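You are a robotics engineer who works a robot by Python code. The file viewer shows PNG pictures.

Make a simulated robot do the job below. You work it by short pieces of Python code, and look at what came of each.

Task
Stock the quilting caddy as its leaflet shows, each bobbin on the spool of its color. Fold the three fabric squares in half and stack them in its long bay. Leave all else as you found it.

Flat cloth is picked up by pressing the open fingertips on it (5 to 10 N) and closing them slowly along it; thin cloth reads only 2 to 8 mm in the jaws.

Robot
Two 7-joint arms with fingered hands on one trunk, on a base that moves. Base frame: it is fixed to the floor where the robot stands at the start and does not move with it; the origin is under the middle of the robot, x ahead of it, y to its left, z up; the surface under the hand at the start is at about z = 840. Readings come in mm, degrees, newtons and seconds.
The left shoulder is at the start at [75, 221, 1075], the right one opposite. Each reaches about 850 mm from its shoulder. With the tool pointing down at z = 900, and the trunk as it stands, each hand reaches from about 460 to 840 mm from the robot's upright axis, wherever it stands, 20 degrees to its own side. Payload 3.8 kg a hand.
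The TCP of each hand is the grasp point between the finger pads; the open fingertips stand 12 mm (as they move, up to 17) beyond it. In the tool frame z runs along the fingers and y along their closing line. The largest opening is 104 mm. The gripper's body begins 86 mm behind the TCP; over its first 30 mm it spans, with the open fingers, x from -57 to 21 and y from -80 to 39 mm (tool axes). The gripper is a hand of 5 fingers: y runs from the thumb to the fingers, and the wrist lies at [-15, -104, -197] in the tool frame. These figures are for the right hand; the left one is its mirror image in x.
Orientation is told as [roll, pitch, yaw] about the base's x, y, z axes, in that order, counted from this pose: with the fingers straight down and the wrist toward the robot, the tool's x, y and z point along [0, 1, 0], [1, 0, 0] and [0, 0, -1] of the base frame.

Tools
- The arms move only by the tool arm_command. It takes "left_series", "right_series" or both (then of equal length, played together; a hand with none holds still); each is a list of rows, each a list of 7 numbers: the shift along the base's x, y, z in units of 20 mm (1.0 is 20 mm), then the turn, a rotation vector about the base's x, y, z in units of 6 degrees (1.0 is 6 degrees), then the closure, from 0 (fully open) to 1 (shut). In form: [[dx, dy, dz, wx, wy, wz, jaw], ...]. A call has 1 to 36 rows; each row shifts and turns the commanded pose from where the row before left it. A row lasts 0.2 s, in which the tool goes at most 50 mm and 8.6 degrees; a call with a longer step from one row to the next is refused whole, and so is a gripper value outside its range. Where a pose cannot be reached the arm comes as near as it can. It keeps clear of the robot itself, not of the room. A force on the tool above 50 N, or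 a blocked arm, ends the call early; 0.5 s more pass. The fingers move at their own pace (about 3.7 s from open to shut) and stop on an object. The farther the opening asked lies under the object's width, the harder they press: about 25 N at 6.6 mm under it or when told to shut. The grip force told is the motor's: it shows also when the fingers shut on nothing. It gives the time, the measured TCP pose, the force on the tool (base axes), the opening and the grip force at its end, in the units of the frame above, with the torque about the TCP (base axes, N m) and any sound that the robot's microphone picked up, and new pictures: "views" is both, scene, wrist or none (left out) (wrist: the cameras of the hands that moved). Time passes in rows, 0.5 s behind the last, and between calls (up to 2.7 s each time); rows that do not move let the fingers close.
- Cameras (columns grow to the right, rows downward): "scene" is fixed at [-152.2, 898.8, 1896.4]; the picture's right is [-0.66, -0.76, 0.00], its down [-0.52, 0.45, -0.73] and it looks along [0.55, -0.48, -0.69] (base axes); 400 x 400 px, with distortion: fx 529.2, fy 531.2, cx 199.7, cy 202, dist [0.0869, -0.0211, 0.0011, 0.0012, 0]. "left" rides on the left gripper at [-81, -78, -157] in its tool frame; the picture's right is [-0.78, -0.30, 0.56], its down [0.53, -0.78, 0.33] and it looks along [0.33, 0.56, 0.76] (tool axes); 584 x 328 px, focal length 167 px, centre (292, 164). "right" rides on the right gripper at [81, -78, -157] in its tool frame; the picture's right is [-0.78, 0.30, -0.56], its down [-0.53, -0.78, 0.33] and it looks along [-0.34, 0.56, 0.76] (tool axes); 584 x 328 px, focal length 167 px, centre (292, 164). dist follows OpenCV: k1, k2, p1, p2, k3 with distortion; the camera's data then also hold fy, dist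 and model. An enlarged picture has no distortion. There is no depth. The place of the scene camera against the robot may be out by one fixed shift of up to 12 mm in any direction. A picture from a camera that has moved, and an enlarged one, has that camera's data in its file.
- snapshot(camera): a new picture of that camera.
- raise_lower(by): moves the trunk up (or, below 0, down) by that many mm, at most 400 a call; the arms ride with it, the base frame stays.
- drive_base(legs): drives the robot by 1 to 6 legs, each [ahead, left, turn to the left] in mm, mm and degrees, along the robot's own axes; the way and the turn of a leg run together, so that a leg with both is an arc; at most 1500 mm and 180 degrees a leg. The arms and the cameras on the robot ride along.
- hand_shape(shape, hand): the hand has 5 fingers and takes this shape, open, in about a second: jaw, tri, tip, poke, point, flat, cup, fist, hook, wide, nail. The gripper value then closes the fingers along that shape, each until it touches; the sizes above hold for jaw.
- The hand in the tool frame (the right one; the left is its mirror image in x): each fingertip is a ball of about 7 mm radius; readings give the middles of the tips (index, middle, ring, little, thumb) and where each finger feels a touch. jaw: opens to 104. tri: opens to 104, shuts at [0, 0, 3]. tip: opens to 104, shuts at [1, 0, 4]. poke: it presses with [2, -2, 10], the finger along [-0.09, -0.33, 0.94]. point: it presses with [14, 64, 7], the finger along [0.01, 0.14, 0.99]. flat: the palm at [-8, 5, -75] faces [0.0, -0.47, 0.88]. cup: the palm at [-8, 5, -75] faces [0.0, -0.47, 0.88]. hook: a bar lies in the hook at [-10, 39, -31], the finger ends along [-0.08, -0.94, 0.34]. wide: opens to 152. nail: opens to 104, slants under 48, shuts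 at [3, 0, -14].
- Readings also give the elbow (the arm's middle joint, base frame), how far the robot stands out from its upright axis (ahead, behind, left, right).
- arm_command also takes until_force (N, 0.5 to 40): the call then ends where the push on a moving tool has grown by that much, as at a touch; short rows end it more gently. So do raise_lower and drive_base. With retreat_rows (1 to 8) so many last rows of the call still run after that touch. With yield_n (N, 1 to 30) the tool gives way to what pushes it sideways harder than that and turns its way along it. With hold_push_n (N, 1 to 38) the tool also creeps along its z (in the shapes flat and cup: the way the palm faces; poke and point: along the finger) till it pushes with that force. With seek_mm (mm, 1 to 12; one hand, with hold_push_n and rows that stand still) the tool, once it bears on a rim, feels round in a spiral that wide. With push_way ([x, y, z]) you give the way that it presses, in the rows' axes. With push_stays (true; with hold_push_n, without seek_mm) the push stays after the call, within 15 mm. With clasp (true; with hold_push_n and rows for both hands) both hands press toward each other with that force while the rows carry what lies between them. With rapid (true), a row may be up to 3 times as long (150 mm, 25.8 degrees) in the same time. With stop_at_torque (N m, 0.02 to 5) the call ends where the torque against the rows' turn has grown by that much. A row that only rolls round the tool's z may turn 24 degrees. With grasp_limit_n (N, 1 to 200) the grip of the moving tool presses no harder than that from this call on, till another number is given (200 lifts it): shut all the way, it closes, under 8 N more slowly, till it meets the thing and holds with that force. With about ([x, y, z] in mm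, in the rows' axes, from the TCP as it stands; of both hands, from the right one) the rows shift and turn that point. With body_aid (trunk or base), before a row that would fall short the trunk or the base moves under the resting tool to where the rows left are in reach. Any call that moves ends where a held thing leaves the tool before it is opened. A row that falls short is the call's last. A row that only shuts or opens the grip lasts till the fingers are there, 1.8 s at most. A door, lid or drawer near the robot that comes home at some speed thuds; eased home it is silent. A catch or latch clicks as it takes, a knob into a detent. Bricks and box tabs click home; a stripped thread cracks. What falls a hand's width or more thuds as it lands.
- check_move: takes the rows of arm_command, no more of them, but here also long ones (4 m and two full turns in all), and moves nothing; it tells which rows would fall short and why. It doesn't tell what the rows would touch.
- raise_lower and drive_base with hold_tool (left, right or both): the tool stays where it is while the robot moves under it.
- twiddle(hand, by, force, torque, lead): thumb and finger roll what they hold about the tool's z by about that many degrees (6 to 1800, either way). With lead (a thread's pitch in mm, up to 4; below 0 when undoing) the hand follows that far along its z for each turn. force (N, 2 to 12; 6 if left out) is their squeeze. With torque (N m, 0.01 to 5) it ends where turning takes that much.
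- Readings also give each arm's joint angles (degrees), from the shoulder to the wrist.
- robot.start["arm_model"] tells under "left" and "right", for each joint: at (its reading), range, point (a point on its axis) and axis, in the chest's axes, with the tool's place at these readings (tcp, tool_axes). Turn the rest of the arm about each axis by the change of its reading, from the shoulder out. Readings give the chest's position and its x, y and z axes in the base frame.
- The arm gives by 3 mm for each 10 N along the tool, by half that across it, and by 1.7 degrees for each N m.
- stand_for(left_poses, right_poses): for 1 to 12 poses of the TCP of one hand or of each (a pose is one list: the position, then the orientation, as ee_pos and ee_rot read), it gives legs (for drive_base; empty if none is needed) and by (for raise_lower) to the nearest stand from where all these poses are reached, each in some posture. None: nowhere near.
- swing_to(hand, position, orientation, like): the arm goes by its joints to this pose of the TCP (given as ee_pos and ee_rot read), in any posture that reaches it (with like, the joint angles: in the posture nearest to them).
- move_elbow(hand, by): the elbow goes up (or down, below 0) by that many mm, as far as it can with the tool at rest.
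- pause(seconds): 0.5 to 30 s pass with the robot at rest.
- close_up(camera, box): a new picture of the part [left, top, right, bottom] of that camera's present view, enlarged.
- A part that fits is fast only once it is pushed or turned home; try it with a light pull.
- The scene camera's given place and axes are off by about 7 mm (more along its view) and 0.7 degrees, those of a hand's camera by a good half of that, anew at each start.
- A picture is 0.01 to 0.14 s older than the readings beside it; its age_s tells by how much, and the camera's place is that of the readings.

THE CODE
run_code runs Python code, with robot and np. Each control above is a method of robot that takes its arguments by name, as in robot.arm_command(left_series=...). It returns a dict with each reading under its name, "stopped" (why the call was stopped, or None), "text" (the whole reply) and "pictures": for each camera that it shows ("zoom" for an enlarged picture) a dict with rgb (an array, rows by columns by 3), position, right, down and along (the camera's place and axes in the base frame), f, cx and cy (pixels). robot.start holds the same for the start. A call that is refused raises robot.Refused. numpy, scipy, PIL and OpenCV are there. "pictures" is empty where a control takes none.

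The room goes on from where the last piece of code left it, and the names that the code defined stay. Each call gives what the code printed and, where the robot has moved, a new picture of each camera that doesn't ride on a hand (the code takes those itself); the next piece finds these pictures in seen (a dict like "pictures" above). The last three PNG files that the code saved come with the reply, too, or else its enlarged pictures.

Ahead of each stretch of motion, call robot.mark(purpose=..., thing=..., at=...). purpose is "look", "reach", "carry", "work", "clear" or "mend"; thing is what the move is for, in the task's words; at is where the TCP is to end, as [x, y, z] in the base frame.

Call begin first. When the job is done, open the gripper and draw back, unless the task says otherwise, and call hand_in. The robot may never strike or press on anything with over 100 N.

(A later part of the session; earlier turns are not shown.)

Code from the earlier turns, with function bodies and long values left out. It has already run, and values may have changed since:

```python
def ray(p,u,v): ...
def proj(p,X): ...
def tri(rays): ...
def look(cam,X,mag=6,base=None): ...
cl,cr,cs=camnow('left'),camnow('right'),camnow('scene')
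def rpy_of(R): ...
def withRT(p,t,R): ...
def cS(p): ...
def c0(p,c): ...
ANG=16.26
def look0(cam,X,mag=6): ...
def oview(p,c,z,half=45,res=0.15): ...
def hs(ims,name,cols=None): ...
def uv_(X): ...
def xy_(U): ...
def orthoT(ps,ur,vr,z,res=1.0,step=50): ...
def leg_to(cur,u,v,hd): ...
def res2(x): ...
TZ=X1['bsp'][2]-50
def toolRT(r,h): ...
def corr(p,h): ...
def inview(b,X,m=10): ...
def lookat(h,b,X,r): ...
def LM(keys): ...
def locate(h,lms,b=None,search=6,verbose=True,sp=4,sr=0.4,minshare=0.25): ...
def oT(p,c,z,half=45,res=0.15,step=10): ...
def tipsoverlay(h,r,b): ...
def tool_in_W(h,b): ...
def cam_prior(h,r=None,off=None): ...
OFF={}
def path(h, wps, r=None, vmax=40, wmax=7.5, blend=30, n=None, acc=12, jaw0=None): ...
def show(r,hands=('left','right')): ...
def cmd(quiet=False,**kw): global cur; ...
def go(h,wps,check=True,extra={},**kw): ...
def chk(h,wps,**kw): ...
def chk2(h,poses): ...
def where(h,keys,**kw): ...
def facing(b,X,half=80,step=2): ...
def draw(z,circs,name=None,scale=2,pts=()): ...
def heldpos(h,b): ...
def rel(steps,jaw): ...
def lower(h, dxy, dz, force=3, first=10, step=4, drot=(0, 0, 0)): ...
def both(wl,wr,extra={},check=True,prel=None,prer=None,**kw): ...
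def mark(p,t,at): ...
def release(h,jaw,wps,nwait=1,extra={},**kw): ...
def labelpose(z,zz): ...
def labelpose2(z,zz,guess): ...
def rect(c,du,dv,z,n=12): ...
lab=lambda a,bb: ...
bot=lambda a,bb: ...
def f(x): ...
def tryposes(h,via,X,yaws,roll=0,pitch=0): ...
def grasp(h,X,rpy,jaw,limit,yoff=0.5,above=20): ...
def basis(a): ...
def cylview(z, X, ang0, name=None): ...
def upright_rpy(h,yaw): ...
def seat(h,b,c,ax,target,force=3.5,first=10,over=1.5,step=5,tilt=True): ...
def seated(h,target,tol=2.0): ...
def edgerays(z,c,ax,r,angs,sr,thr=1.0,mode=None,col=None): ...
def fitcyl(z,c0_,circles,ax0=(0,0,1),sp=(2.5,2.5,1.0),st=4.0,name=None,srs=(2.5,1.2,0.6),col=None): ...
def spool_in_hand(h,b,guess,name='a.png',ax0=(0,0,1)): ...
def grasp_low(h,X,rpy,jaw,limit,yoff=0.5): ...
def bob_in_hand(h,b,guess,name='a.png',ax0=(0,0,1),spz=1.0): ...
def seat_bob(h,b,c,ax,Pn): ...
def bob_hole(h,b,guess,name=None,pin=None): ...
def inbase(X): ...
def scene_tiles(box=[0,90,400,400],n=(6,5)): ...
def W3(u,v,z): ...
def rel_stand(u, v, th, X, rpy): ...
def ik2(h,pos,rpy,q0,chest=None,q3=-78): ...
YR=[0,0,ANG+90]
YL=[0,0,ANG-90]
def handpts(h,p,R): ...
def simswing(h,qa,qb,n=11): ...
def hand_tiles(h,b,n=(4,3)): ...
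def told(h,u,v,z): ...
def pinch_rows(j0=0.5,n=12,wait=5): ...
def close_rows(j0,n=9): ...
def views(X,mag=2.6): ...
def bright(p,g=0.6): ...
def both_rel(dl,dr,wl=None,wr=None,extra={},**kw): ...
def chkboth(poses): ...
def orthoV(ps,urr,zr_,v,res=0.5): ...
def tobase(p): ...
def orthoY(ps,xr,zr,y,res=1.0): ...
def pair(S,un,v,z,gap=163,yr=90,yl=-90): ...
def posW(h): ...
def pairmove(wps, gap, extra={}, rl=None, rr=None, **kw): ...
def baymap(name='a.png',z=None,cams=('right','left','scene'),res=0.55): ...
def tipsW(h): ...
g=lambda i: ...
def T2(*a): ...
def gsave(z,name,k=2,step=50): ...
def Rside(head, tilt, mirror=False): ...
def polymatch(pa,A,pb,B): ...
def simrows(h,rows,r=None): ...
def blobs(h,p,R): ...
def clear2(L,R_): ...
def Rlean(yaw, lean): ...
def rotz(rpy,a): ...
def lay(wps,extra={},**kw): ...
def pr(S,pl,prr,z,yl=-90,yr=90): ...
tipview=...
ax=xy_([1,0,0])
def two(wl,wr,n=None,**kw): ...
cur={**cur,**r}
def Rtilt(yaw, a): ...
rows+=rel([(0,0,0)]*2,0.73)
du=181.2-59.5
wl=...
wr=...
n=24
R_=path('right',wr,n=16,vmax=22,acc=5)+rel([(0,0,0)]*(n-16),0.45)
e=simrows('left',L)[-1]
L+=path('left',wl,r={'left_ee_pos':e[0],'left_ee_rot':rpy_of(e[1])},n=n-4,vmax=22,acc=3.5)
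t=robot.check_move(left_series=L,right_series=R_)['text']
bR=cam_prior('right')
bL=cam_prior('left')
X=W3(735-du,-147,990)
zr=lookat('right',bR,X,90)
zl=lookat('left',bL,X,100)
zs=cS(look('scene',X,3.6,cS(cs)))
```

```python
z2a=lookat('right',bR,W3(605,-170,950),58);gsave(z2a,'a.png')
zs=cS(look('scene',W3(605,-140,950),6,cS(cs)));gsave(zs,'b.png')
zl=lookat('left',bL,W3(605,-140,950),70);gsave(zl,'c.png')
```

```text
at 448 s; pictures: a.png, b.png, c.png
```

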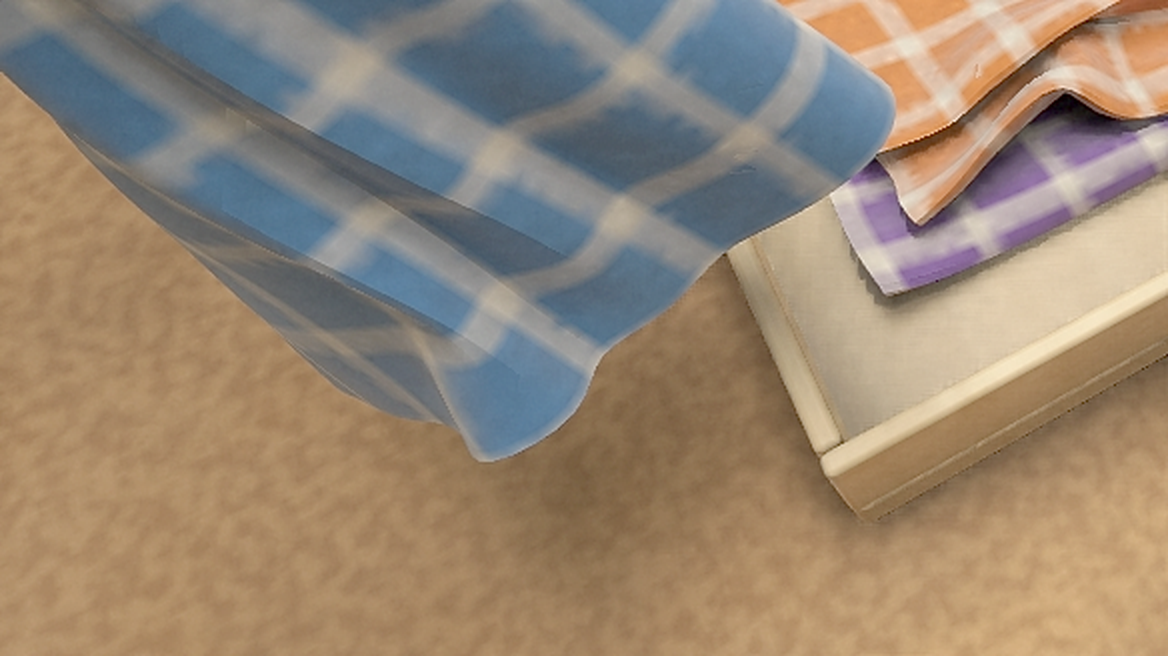

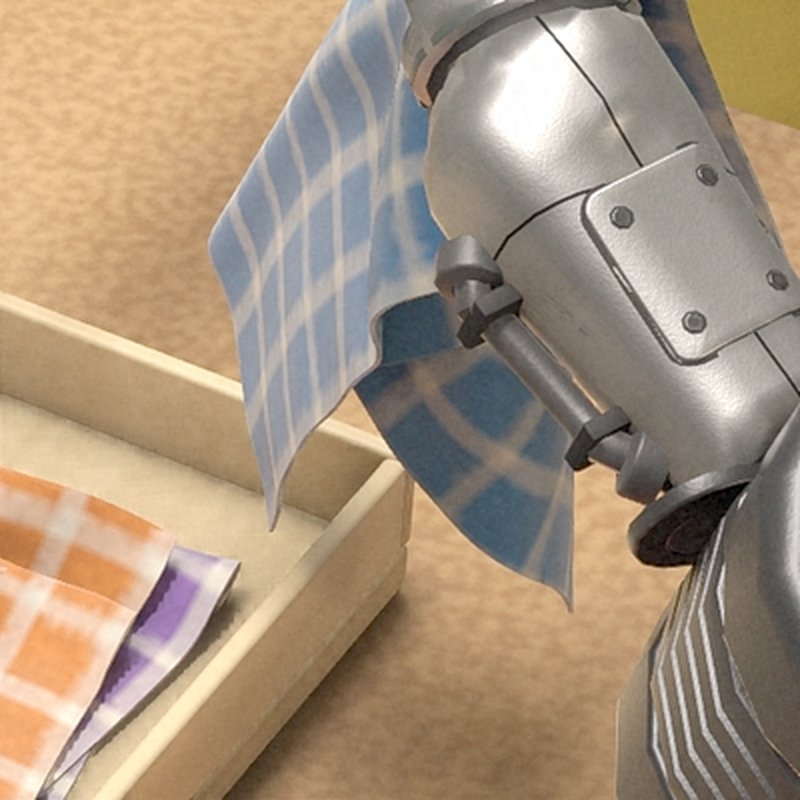

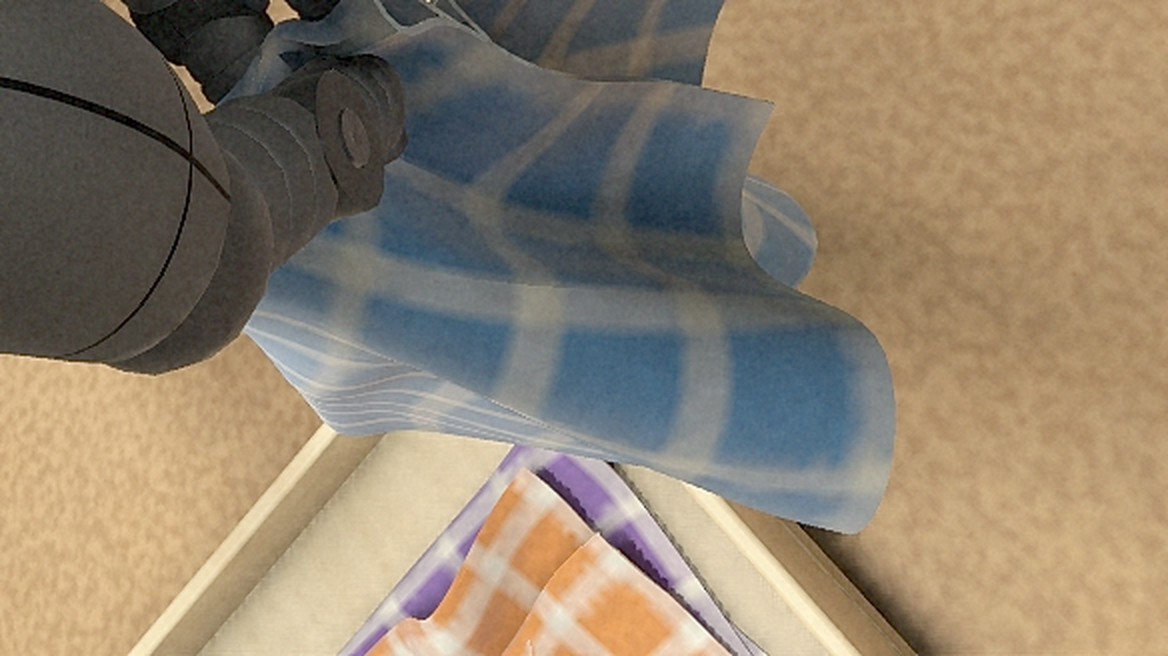

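```python
for px in((622,215),(715,262),(745,140),(497,297)):
    o,d=ray(z2a,px[0]/2,px[1]/2);pl=toolRT(cur,'left')[0]+OFF['left']
    print(px,[(uv_(o+d*t).round().tolist(),round(np.linalg.norm(o+d*t-pl))) for t in(240,260,280)])
Rg=list(rpy_of(Rside(120,58)))
mark('mend','blue fabric square',W3(640,-243,985))
r=go('right',[(told('right',640,-243,985),Rg,0.2)],vmax=16,acc=4)
print(tipsW('right'))
bR=cam_prior('right');bL=cam_prior('left')
z2=lookat('right',bR,W3(610,-178,960),58);gsave(z2,'a.png')
print(uv_(np.array(bR['position'])))
```

```text
(622, 215) [([616.0, -178.0, 983.0], 161), ([614.0, -167.0, 966.0], 172), ([612.0, -157.0, 950.0], 184)]
(715, 262) [([625.0, -188.0, 976.0], 174), ([623.0, -179.0, 959.0], 185), ([622.0, -169.0, 941.0], 197)]
(745, 140) [([636.0, -174.0, 984.0], 167), ([636.0, -164.0, 967.0], 178), ([635.0, -153.0, 950.0], 191)]
(497, 297) [([597.0, -182.0, 984.0], 157), ([593.0, -172.0, 967.0], 168), ([590.0, -162.0, 950.0], 180)]
t 450.5 stopped None {}
  right [687.2, -54.9, 983.2] [57.9, 0.1, 46.3] F [0.0, -0.1, 0.0] open 81.6 grip 0.0 elbow [415.9, -254.1, 1022.2] q [79.6, 50.4, -40.9, 49.0, 123.5, -94.9, -9.4]
  * right joints allow a turn about the tool's z of: [100.0, -30.0]
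[[ 678.43 -213.41  987.52]
 [ 682.36 -220.66  972.86]
 [ 689.3  -231.5   960.27]
 [ 700.72 -249.66  956.01]
 [ 596.14 -265.9   982.8 ]]
[ 615.37 -361.95 1135.03]
at 451 s; pictures: scene, a.png
```

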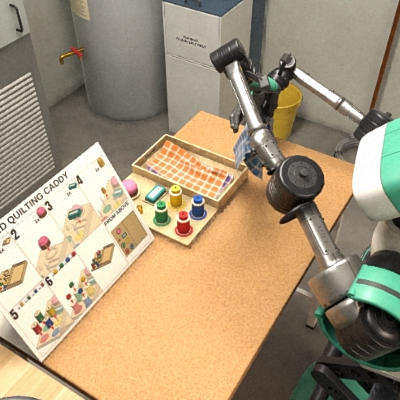

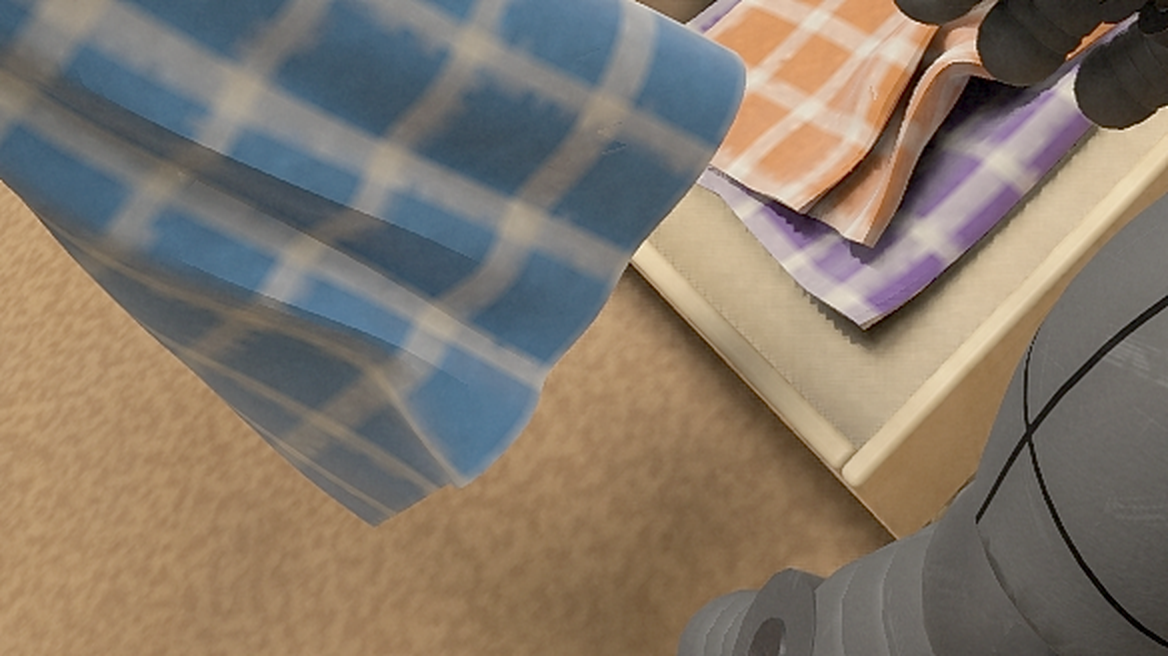

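```python
P={}
for k,a,b in(('k4r1',(745,140),(605,108)),('k4r2',(630,70),(470,45)),('k4e',(815,200),(705,160)),('k5r1',(622,215),(522,228)),('k5r2',(497,155),(385,170)),('k5r3',(348,68),(235,98)),('k5e',(712,262),(620,270)),('k6r1',(497,298),(432,322)),('k6r2',(370,215),(305,255)),('k6r3',(215,128),(165,180)),('k6e',(600,355),(540,378)),('k7r1',(428,352),(385,385)),('k7e',(475,458),(462,485)),('k8r1',(340,345),(325,425)),('turn_e',(892,100),(745,70)),('turn_r1',(812,35),(635,8))):
    o=tri([ray(z2a,a[0]/2,a[1]/2),ray(z2,b[0]/2,b[1]/2)]);P[k]=uv_(o[0]);print(k,P[k].round(1),round(o[1][0],1))
for a,b in(('k5r1','k5r2'),('k5r2','k5r3'),('k5r1','k6r1'),('k5r1','k4r1'),('k5r2','k6r2'),('k5r2','k4r2'),('k6r1','k6r2'),('k4r1','k4r2'),('k5e','k5r1'),('k6r1','k7r1'),('k4r1','turn_r1')):print(a,b,round(np.linalg.norm(P[a]-P[b]),1))
print('corner top');T2((zs,272,528),(zs,272,528.01)) if 0 else None
o,d=ray(zs,210/2,243/2);print([uv_(o+d*(z-o[2])/d[2]).round() for z in(960,950,940)])
T2((zs,210,243),(z2,745,70));T2((zs,570,610),(z2,375,526))
```

```text
k4r1 [ 634.8 -167.1  972.9] 1.2
k4r2 [ 625.2 -162.7  997.4] 1.2
k4e [ 641.2 -173.1  954.1] 0.5
k5r1 [ 611.9 -164.9  963.6] 1.7
k5r2 [ 603.  -162.2  989.6] 1.6
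k5r3 [ 594.9 -156.3 1013.1] 1.3
k5e [ 619.5 -170.5  945.6] 2.3
k6r1 [ 591.9 -172.6  968.5] 1.8
k6r2 [ 585.1 -162.1  987.5] 1.2
k6r3 [ 578.8 -155.7 1010.1] 0.4
k6e [ 598.1 -179.3  948.6] 2.6
k7r1 [ 580.9 -176.5  968.8] 2.0
k7e [ 578.5 -188.9  953.2] 1.8
k8r1 [ 567.5 -163.1  959.3] 2.0
turn_e [ 660.8 -155.9  947.5] 1.4
turn_r1 [ 651.8 -152.5  973.2] 1.5
k5r1 k5r2 27.5
k5r2 k5r3 25.6
k5r1 k6r1 21.9
k5r1 k4r1 24.8
k5r2 k6r2 17.9
k5r2 k4r2 23.6
k6r1 k6r2 22.7
k4r1 k4r2 26.7
k5e k5r1 20.3
k6r1 k7r1 11.7
k4r1 turn_r1 22.4
corner top
[array([ 665., -153.,  960.]), array([ 671., -165.,  950.]), array([ 677., -176.,  940.])]
[ 663.05 -159.37  953.58] ([4.906303959839898, 4.906303959839846],)
[ 552.27 -135.89  908.65] ([3.2144267255935204, 3.2144267255936785],)
at 451 s; pictures: none, as the robot has not moved
```

```python
X=W3(525,-125,1050)
zr=lookat('right',bR,X,60);zl=lookat('left',bL,X,60);zs=cS(look('scene',X,6,cS(cs)))
gsave(zr,'a.png');gsave(zl,'b.png');gsave(zs,'c.png')
```

```text
at 451 s; pictures: a.png, b.png, c.png
```

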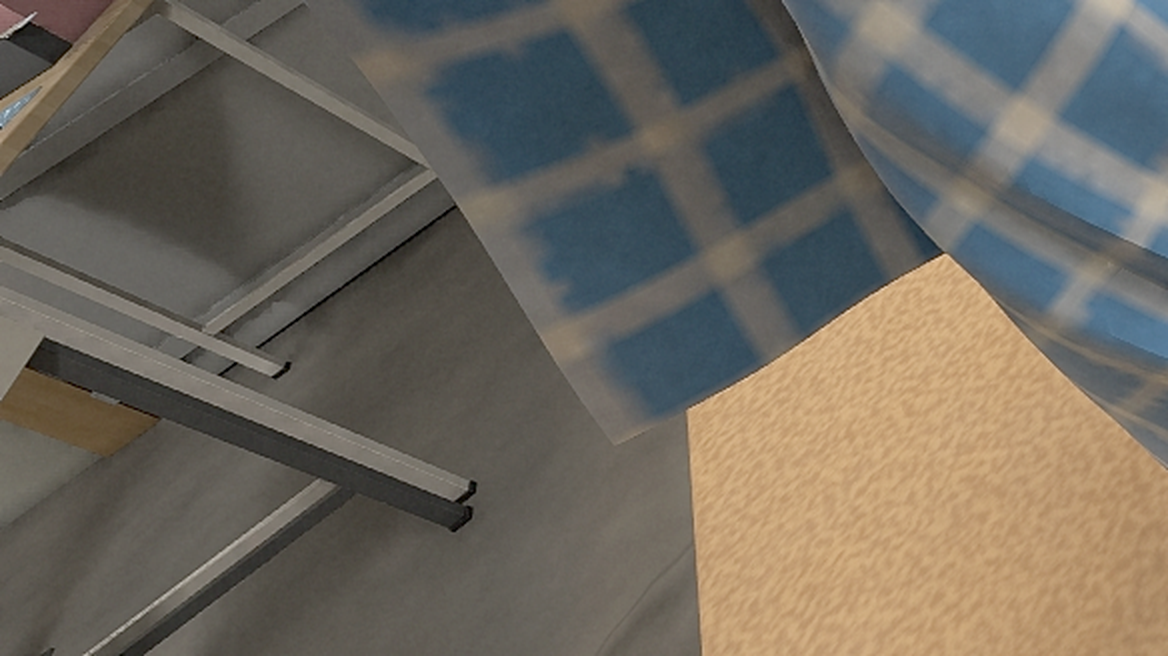

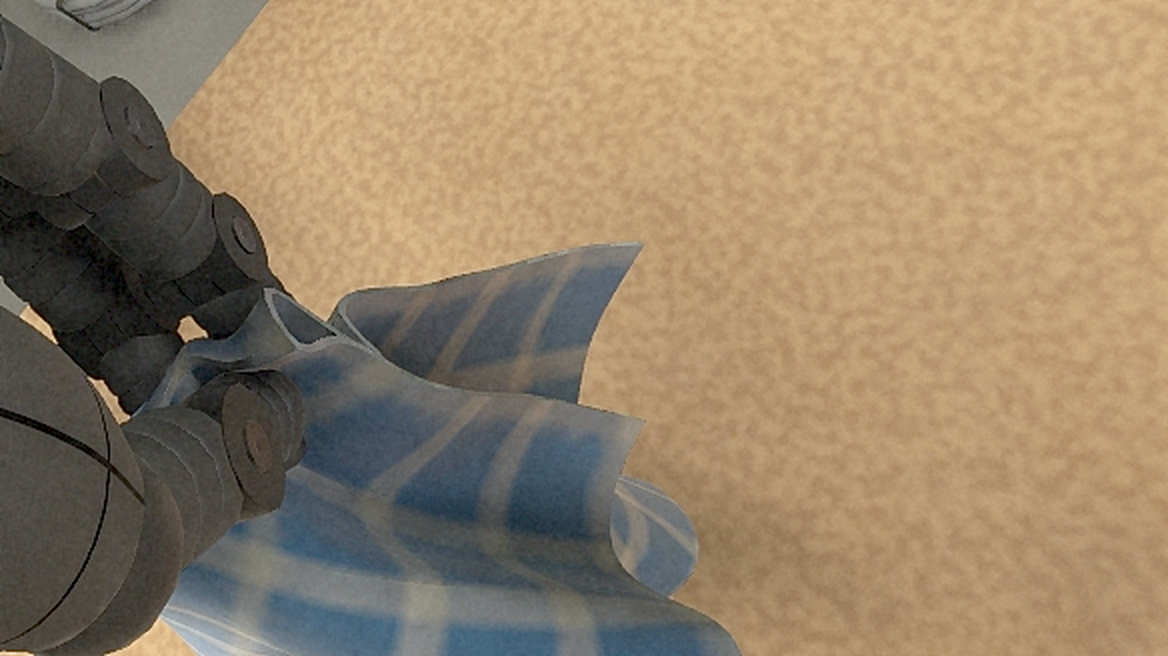

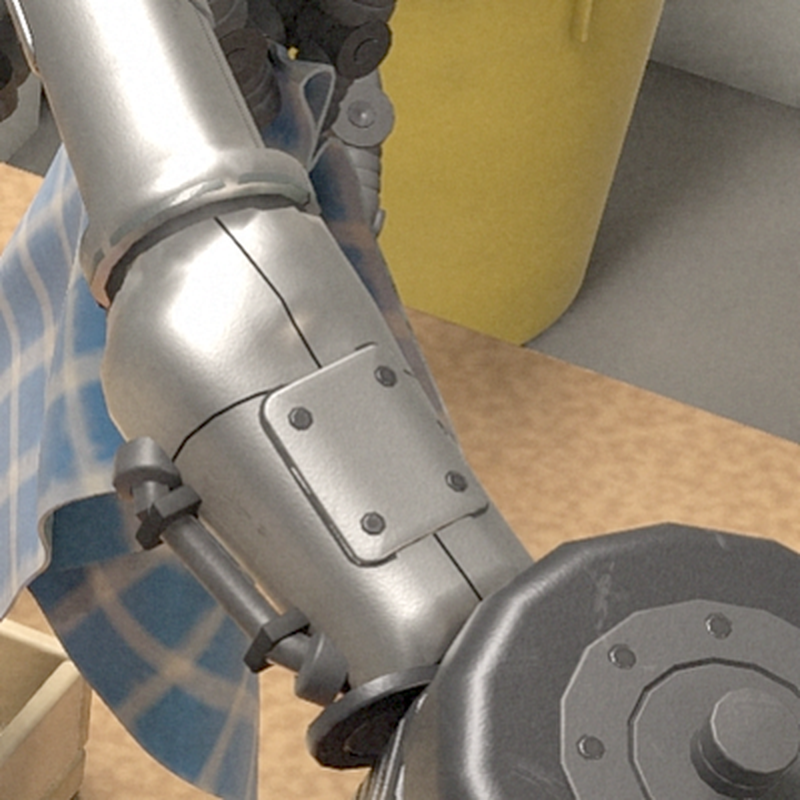

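```python
Q={}
for k,a,b in(('c',(613,445),(643,243)),('s1',(555,350),(578,255)),('s2',(465,215),(500,272)),('s3',(365,72),(428,287)),('f1',(790,345),(585,360)),('x11',(730,262),(520,378))):
    o=tri([ray(zr,a[0]/2,a[1]/2),ray(zl,b[0]/2,b[1]/2)]);Q[k]=uv_(o[0]);print(k,Q[k].round(1),round(o[1][0],1))
for px in((643,420),(560,400),(480,395)):
    o,d=ray(zl,px[0]/2,px[1]/2);print(px,[uv_(o+d*(z-o[2])/d[2]).round() for z in(1080,1060,1040)])
print(posW('left'))
```

```text
c [ 503.  -127.9 1027.9] 1.2
s1 [ 512.7 -128.3 1046.7] 1.4
s2 [ 523.5 -126.7 1070.4] 1.4
s3 [ 532.1 -123.7 1092.4] 1.1
f1 [ 529.5 -124.1 1020.3] 0.6
x11 [ 537.9 -124.5 1039.4] 2.1
(643, 420) [array([ 527.,  -87., 1080.]), array([ 529.,  -93., 1060.]), array([ 530., -100., 1040.])]
(560, 400) [array([ 534.,  -99., 1080.]), array([ 536., -107., 1060.]), array([ 538., -115., 1040.])]
(480, 395) [array([ 542., -110., 1080.]), array([ 545., -119., 1060.]), array([ 548., -128., 1040.])]
[ 562.22 -118.09 1122.51]
at 451 s; pictures: none, as the robot has not moved
```

```python
Rg=list(rpy_of(Rside(74,72)))
wl=[(told('left',588,-85,1150),[0,0,ANG-47],1.0)]
wr=[(told('right',600,-235,1045),list(rpy_of(Rside(92,67))),0.5),(told('right',562,-182,1088),Rg,0.66)]
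L,R_,ok=two(wl,wr,n=16,vmax=16,acc=4)
print(clear2(L,R_))
if ok and min(x[0] for x in clear2(L,R_))>20:
    mark('mend','blue fabric square',W3(562,-182,1088))
    r=cmd(left_series=L,right_series=R_)
    print(posW('left'),posW('right'))
```

```text
16 clear 94 gap 111 195 every row is in reach
[(157, 195), (156, 194), (153, 191), (149, 186), (145, 180), (140, 173), (133, 166), (127, 159), (121, 153), (116, 145), (111, 138), (108, 131), (105, 123), (101, 118), (97, 114), (95, 112), (94, 111)]
t 454.2 stopped None {}
  left [585.2, 82.8, 1153.1] [0.3, -0.1, -31.2] F [0.0, 0.8, 0.6] open 2.7 grip 14.6 elbow [203.9, 285.9, 1327.0] q [167.9, -11.6, -139.7, 64.8, -3.2, 52.1, 172.4]
  right [595.0, -17.5, 1086.8] [71.8, 0.2, 0.3] F [0.1, -0.4, 0.1] open 36.9 grip 0.1 elbow [213.1, -386.0, 1147.8] q [58.3, 108.6, -42.4, 124.6, 155.1, -18.2, 24.8]
  * left joints allow a turn about the tool's z of: [50.0, 0.0]
  * right joints allow a turn about the tool's z of: [150.0, -10.0]
[ 588.04  -86.35 1150.41] [ 561.79 -181.64 1088.38]
at 454 s; pictures: scene
```

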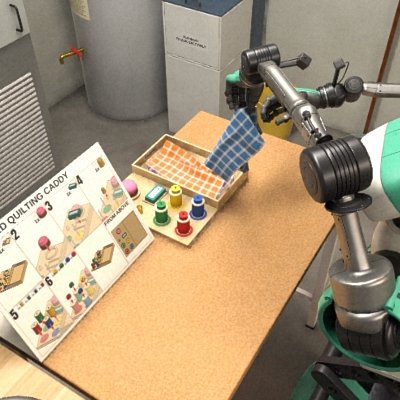

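```python
bR=cam_prior('right');bL=cam_prior('left')
X=W3(578,-135,1072)
zr=lookat('right',bR,X,42);zl=lookat('left',bL,W3(575,-145,1072),55);zs=cS(look('scene',X,6,cS(cs)))
gsave(zr,'a.png');gsave(zl,'b.png');gsave(zs,'c.png')
print(tipsW('right'))
for X in tipsW('right'): print(proj(zl,xy_(X)[None])*2,proj(zs,xy_(X)[None])*2)
```

```text
[[ 586.97 -183.5  1093.03]
 [ 586.6  -188.22 1076.66]
 [ 583.2  -197.02 1062.17]
 [ 582.03 -212.6  1052.14]
 [ 538.67 -171.57 1087.38]]
[[496.3  46.5]] [[465.62 190.02]]
[[538.75  62.08]] [[470.64 241.63]]
[[595.51  52.96]] [[496.49 280.44]]
[[638.79   1.39]] [[528.04 284.5 ]]
[[786.55 153.86]] [[637.77 305.26]]
at 454 s; pictures: a.png, b.png, c.png
```

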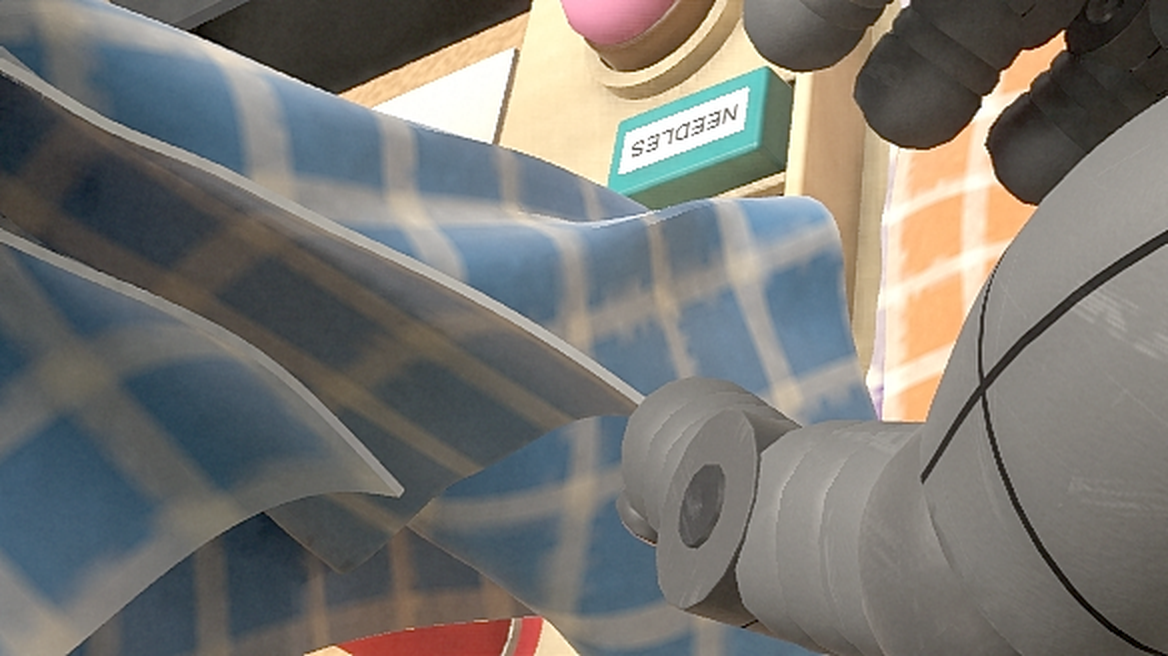

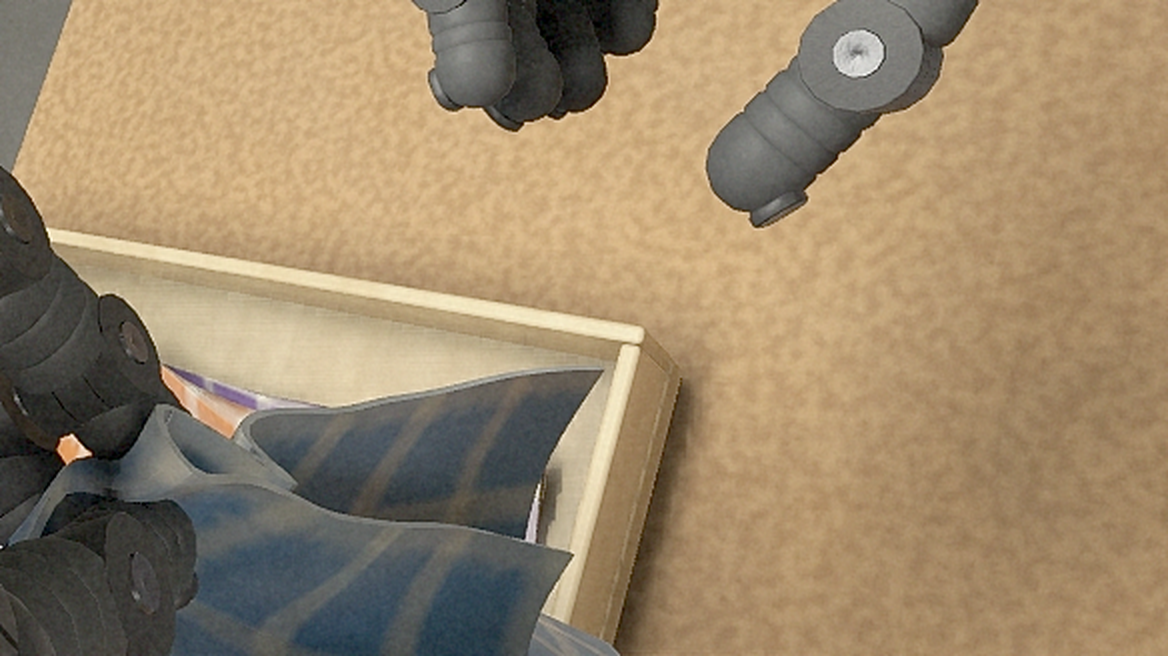

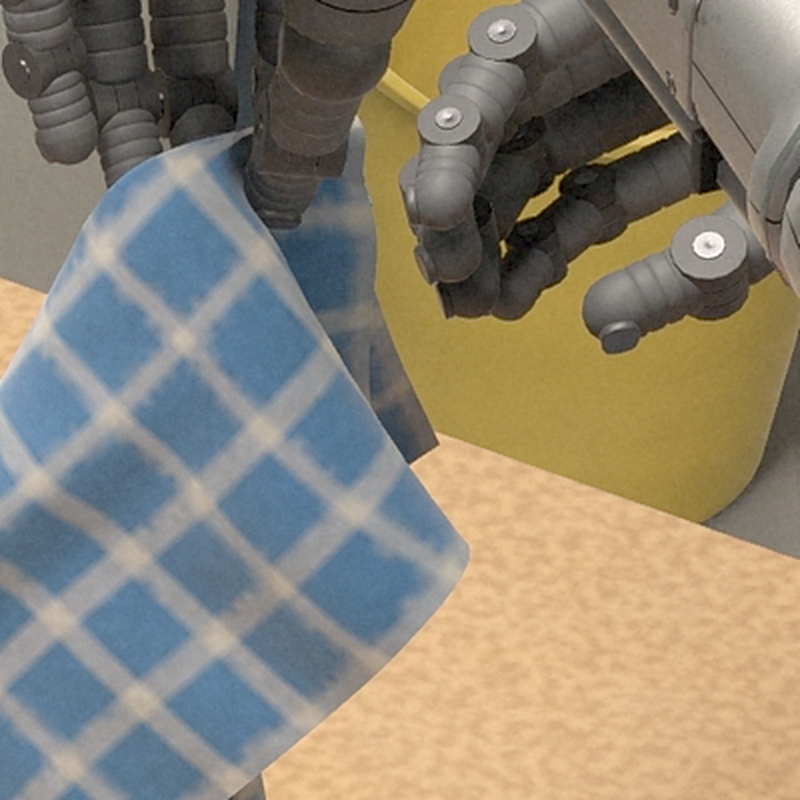

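```python
tw=tipsW('right');ds=[]
for i,a,b in((0,(475,68),(440,197)),(4,(755,165),(612,313))):
    o=tri([ray(zl,a[0]/2,a[1]/2),ray(zs,b[0]/2,b[1]/2)]);ds.append(uv_(o[0])-tw[i]);print(uv_(o[0]),o[1],ds[-1])
dd=xy_(np.mean(ds,0));OFF['right']=OFF['right']+dd
zrc=withRT(zr,np.array(zr['position'])+dd,np.array([zr['right'],zr['down'],zr['along']]).T)
print('corner');T2((zl,603,369),(zs,440,445))
polymatch(zrc,[(240,182),(340,232),(440,278),(540,335),(630,395)],zl,[(255,412),(330,406),(400,392),(470,380),(540,369),(603,369)])
print('x11');T2((zrc,437,410),(zl,465,495))
print('other corner');T2((zrc,402,493),(zl,573,553),(zs,470,560))
```

```text
[ 591.   -180.05 1091.43] [0.4454975571802635, 0.44549755718030565] [ 4.03  3.45 -1.6 ]
[ 543.87 -170.5  1084.  ] [0.09525168233925087, 0.09525168233931516] [ 5.2   1.07 -3.38]
corner
[ 567.87 -139.66 1058.62] ([0.051341582808125924, 0.05134158280805416],)
(240, 182) [397. 393.] [ 577.6 -119.3 1110.6] 0.0
(340, 232) [442. 385.] [ 576.6 -123.9 1098.9] 0.0
(440, 278) [480. 378.] [ 576.4 -128.4 1086.6] 0.0
(540, 335) [529. 371.] [ 574.2 -133.7 1074. ] 0.0
(630, 395) [575. 369.] [ 571.6 -138.1 1061.5] 0.1
x11
[ 578.1  -110.41 1067.34] ([3.6809812480979027, 3.6809812480980857],)
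other corner
[ 556.54 -107.88 1063.29] ([7.599514961156411, 6.043944442663181, 13.477526420159691],)
at 454 s; pictures: none, as the robot has not moved
```

```python
Rg=list(rpy_of(Rside(76,70)))
mark('mend','blue fabric square',W3(576,-124,1073))
r=go('right',[(told('right',570,-150,1082),Rg,0.79),(told('right',576,-124,1073),Rg,0.79)],vmax=12,acc=4,blend=10)
print(tipsW('right'))
bR=cam_prior('right');bL=cam_prior('left')
X=W3(576,-124,1073)
zr=lookat('right',bR,X,35);zl=lookat('left',bL,X,45)
gsave(zr,'a.png');gsave(zl,'b.png')
```

```text
t 456.5 stopped None {}
  right [589.6, 38.3, 1073.6] [70.4, -0.1, 2.1] F [0.0, -0.5, 0.0] open 20.7 grip 0.0 elbow [249.0, -378.1, 1147.8] q [37.5, 104.6, -21.7, 127.7, 132.2, -12.0, 47.4]
  * right joints allow a turn about the tool's z of: [150.0, -10.0]
[[ 595.79 -123.19 1076.85]
 [ 594.04 -129.44 1060.69]
 [ 592.13 -137.92 1047.33]
 [ 590.44 -154.49 1036.54]
 [ 558.67 -117.05 1072.16]]
at 456 s; pictures: scene, a.png, b.png
```

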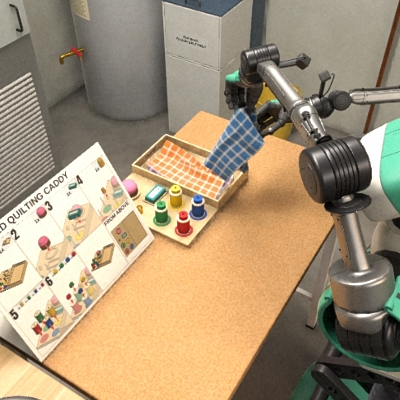

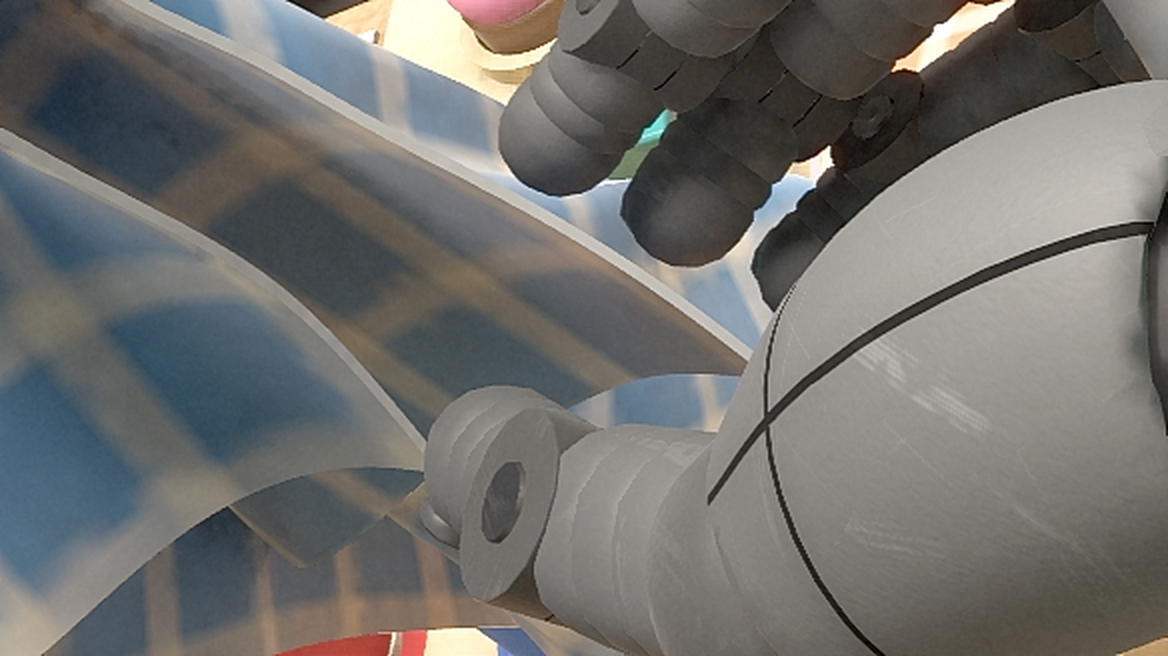

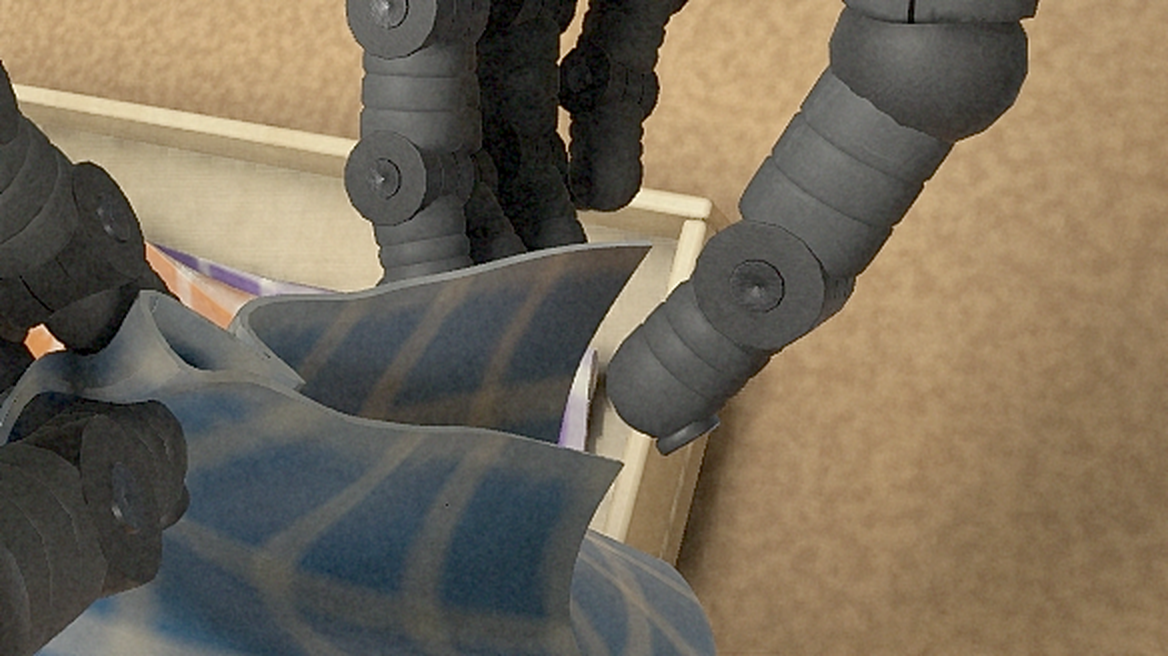

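```python
r=cmd(right_series=rel([(0,0,0)]*4,1.0),grasp_limit_n=18)
print(cur['right_fingertips'])
bL=cam_prior('left');gsave(lookat('left',bL,W3(576,-124,1073),45),'a.png')
def chain(h,rows,wps,**kw):
    e=simrows(h,rows)[-1]
    return rows+path(h,wps,r={h+'_ee_pos':e[0],h+'_ee_rot':rpy_of(e[1])},jaw0=rows[-1][6],**kw)
sh_=xy_([-45,-30,10]);pr_=np.array([0.1,0.25,0.3,0.25,0.1])
L=rel([sh_*k for k in pr_],1.0)+rel([(0,0,0)]*3,0.6)
R_=rel([sh_*k for k in pr_],1.0)+rel([(0,0,0)]*3,1.0)
RH=Rlean(85,38)
n=24
L=chain('left',L,[(told('left',520,-45,1160),Rlean(-60,8),0.6),(told('left',465,-40,1100),Rlean(-80,35),0.6),(told('left',450,-75,1035),Rlean(-90,56),0.6)],n=n,vmax=20,acc=6)
R_=chain('right',R_,[(told('right',560,-195,1130),list(rpy_of(Rside(100,35))),1.0),(told('right',590,-175,1180),Rlean(50,12),1.0),(told('right',612,-135,1200),RH,1.0)],n=n,vmax=20,acc=5,wmax=7)
print(clear2(L,R_));
try: print(robot.check_move(left_series=L,right_series=R_)['text'][:400])
except Exception as e: print(e)
print(max(np.linalg.norm(np.array(R_)[:,3:6],axis=1))*6)
```

```text
t 458.7 stopped None {}
  right [589.5, 38.3, 1073.6] [70.4, -0.1, 2.2] F [0.1, -0.4, -0.1] open 0.0 grip 18.4 elbow [249.0, -378.1, 1147.8] q [37.6, 104.6, -21.7, 127.7, 132.2, -12.0, 47.3]
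  * left_mean force: [0.0, 0.72, 0.46]
  * right_mean force: [-0.01, -0.46, -0.01]
  * right joints allow a turn about the tool's z of: [150.0, -10.0]
[[12.1, 1.0, 4.9], [-10.1, 2.3, 3.6], [-26.7, 0.0, -0.1], [-43.2, 2.0, -12.7], [-0.5, -3.9, 3.3]]
[(63, 80), (63, 80), (63, 80), (63, 80), (63, 80), (63, 80), (63, 80), (63, 80), (63, 80), (64, 80), (64, 81), (68, 85), (75, 93), (81, 105), (86, 119), (91, 133), (94, 144), (95, 151), (94, 155), (93, 160), (95, 165), (100, 172), (107, 180), (115, 188), (121, 195), (124, 200), (127, 205), (131, 211), (136, 217), (142, 225), (148, 231), (152, 236), (153, 237)]
left hand would fall short: row 2, 3, 4, 5, 21, 23, 24, 25, 26, 27, 28, 29, 30 (row 2: joint 1, 7 at its end (1 is at the shoulder); short by 6.0 mm and 0.0 degrees; another posture of the arm reaches the last pose; with body_aid the robot looks for a place from which the rows are in reach)
left fingertips at the last pose, as now bent (base frame): [[452.0, 46.0, 1029.0], [459.0, 52.0, 1045.0], [
7.191975986581118
at 460 s; pictures: scene, a.png
```

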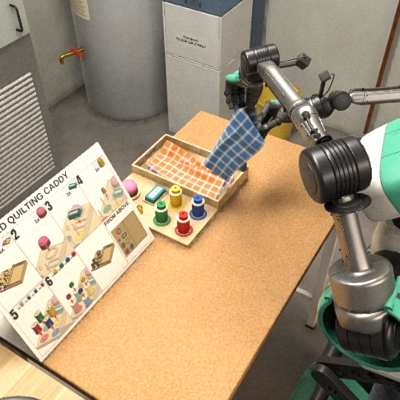

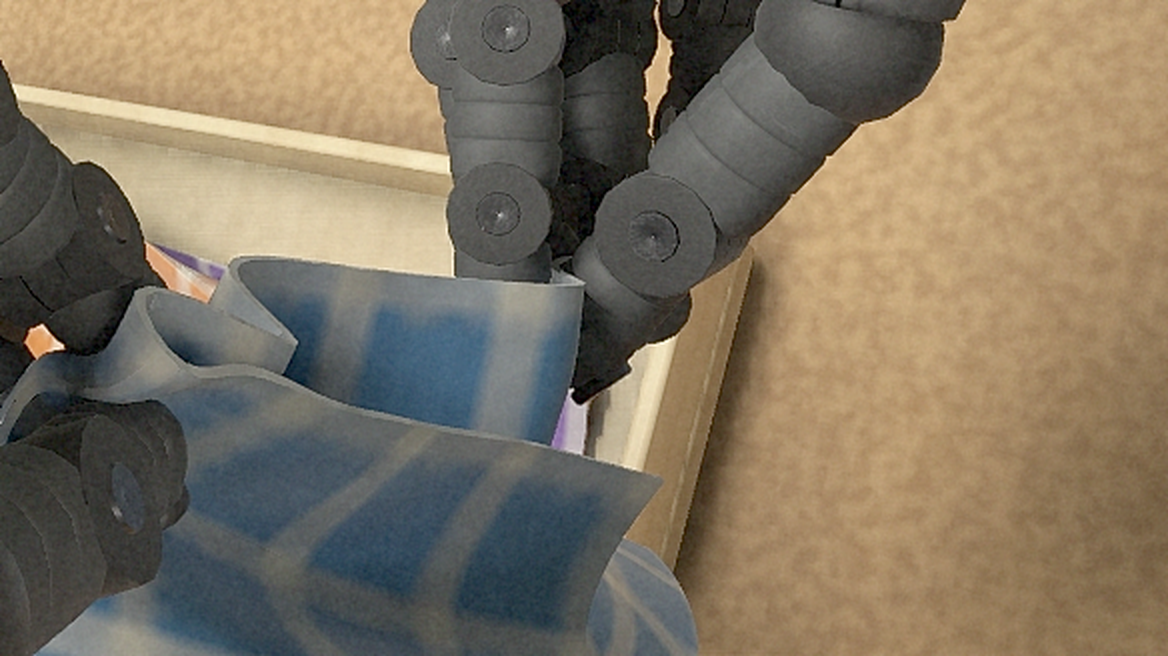

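```python
for s,yw in(((-45,-30,10),-20),((-50,0,0),-20),((-50,10,20),-25),((-50,20,0),-15),((-60,0,-10),-25)):
    L=rel([np.r_[xy_(s)*k,0,0,yw*k] for k in pr_],1.0);R_=rel([xy_(s)*k for k in pr_],1.0)
    try: print(s,yw,robot.check_move(left_series=L,right_series=R_)['text'][:160].split('\n')[0],clear2(L,R_)[-1])
    except Exception as e: print(e)
```

```text
(-45, -30, 10) -20 every row is in reach (63, 80)
(-50, 0, 0) -20 every row is in reach (63, 80)
(-50, 10, 20) -25 every row is in reach (63, 80)
(-50, 20, 0) -15 every row is in reach (63, 80)
(-60, 0, -10) -25 every row is in reach (63, 80)
at 460 s; pictures: scene
```

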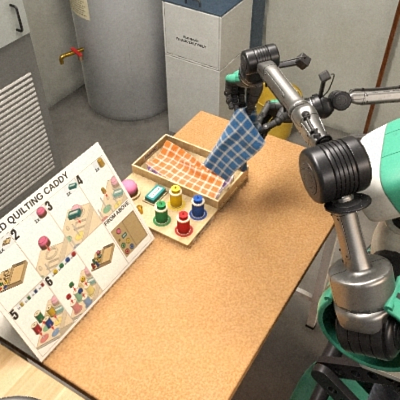

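```python
s=(-55,0,10);yw=-22
def handover(wl,n=24):
    L=rel([np.r_[xy_(s)*k,0,0,yw*k] for k in pr_],1.0)+rel([(0,0,0)]*3,0.6)
    R_=rel([xy_(s)*k for k in pr_],1.0)+rel([(0,0,0)]*3,1.0)
    L=chain('left',L,wl,n=n,vmax=20,acc=6)
    R_=chain('right',R_,[(told('right',548,-175,1130),list(rpy_of(Rside(100,35))),1.0),(told('right',580,-168,1182),Rlean(50,12),1.0),(told('right',605,-135,1202),RH,1.0)],n=n,vmax=20,acc=5,wmax=7)
    c=clear2(L,R_);t=robot.check_move(left_series=L,right_series=R_)['text'];print(min(x[0] for x in c),t[:260].split('\n')[0])
    return L,R_,t.startswith('every')
A=handover([(told('left',515,-20,1160),Rlean(-80,8),0.6),(told('left',470,-25,1100),Rlean(-95,35),0.6),(told('left',450,-70,1035),Rlean(-95,56),0.6)])
B=handover([(told('left',515,-10,1150),Rlean(-90,5),0.6),(told('left',490,10,1090),list(rpy_of(Rside(-30,35))),0.6),(told('left',485,-20,1035),list(rpy_of(Rside(-35,60))),0.6)])
C=handover([(told('left',520,-10,1140),Rlean(-90,0),0.6),(told('left',500,20,1080),Rlean(-100,0),0.6)])
```

```text
63 left hand would fall short: row 26, 27, 28, 29, 30, 31 (row 26: joint 1, 7 at its end (1 is at the shoulder); short by 13.0 mm and 3.0 degrees; another posture of the arm reaches the last pose; with body_aid the robot looks for a place from which the rows are 
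63 every row is in reach
63 every row is in reach
at 460 s; pictures: scene
```

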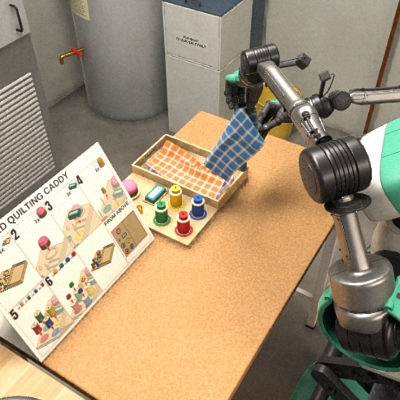

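```python
L,R_,ok=B
mark('mend','blue fabric square',W3(605,-135,1202))
r=cmd(left_series=L,right_series=R_)
print(posW('left'),posW('right'),cur['right_fingertips'])
```

```text
t 467.7 stopped None {}
  left [467.2, 118.7, 1037.4] [59.5, -0.2, -108.4] F [-0.7, 1.5, 0.8] open 41.7 grip 0.1 elbow [166.9, 525.2, 1255.1] q [152.6, 38.6, -123.1, 131.6, -60.7, 2.5, 111.2]
  right [619.0, 36.3, 1202.5] [-38.0, -3.4, 102.3] F [0.2, -0.1, -0.1] open 0.0 grip 18.1 elbow [432.8, -236.9, 1081.0] q [96.2, 46.1, -26.7, 95.6, 91.8, -95.0, -50.5]
  * left joints allow a turn about the tool's z of: [170.0, -60.0]
  * right joints allow a turn about the tool's z of: [210.0, -130.0]
[ 484.81  -18.85 1034.71] [ 604.51 -134.45 1201.59] [[12.1, 1.0, 4.9], [-10.5, 3.4, 4.3], [-26.7, 0.0, -0.1], [-43.5, 0.7, -12.0], [0.5, -1.9, 2.2]]
at 468 s; pictures: scene
```

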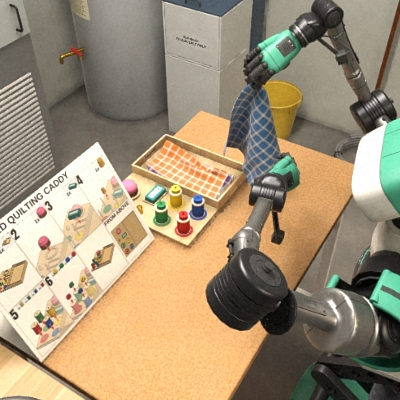

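```python
bR=cam_prior('right');bL=cam_prior('left')
X=W3(605,-130,1020)
zr=lookat('right',bR,X,110);zl=lookat('left',bL,X,130);zs=cS(look('scene',W3(605,-130,1040),3,cS(cs)))
gsave(zr,'a.png');gsave(zl,'b.png');gsave(zs,'c.png')
print(uv_(np.array(bR['position'])),uv_(np.array(bL['position'])))
```

```text
[ 440.41 -208.38 1271.18] [ 377.43  149.65 1045.32]
at 471 s; pictures: a.png, b.png, c.png
```

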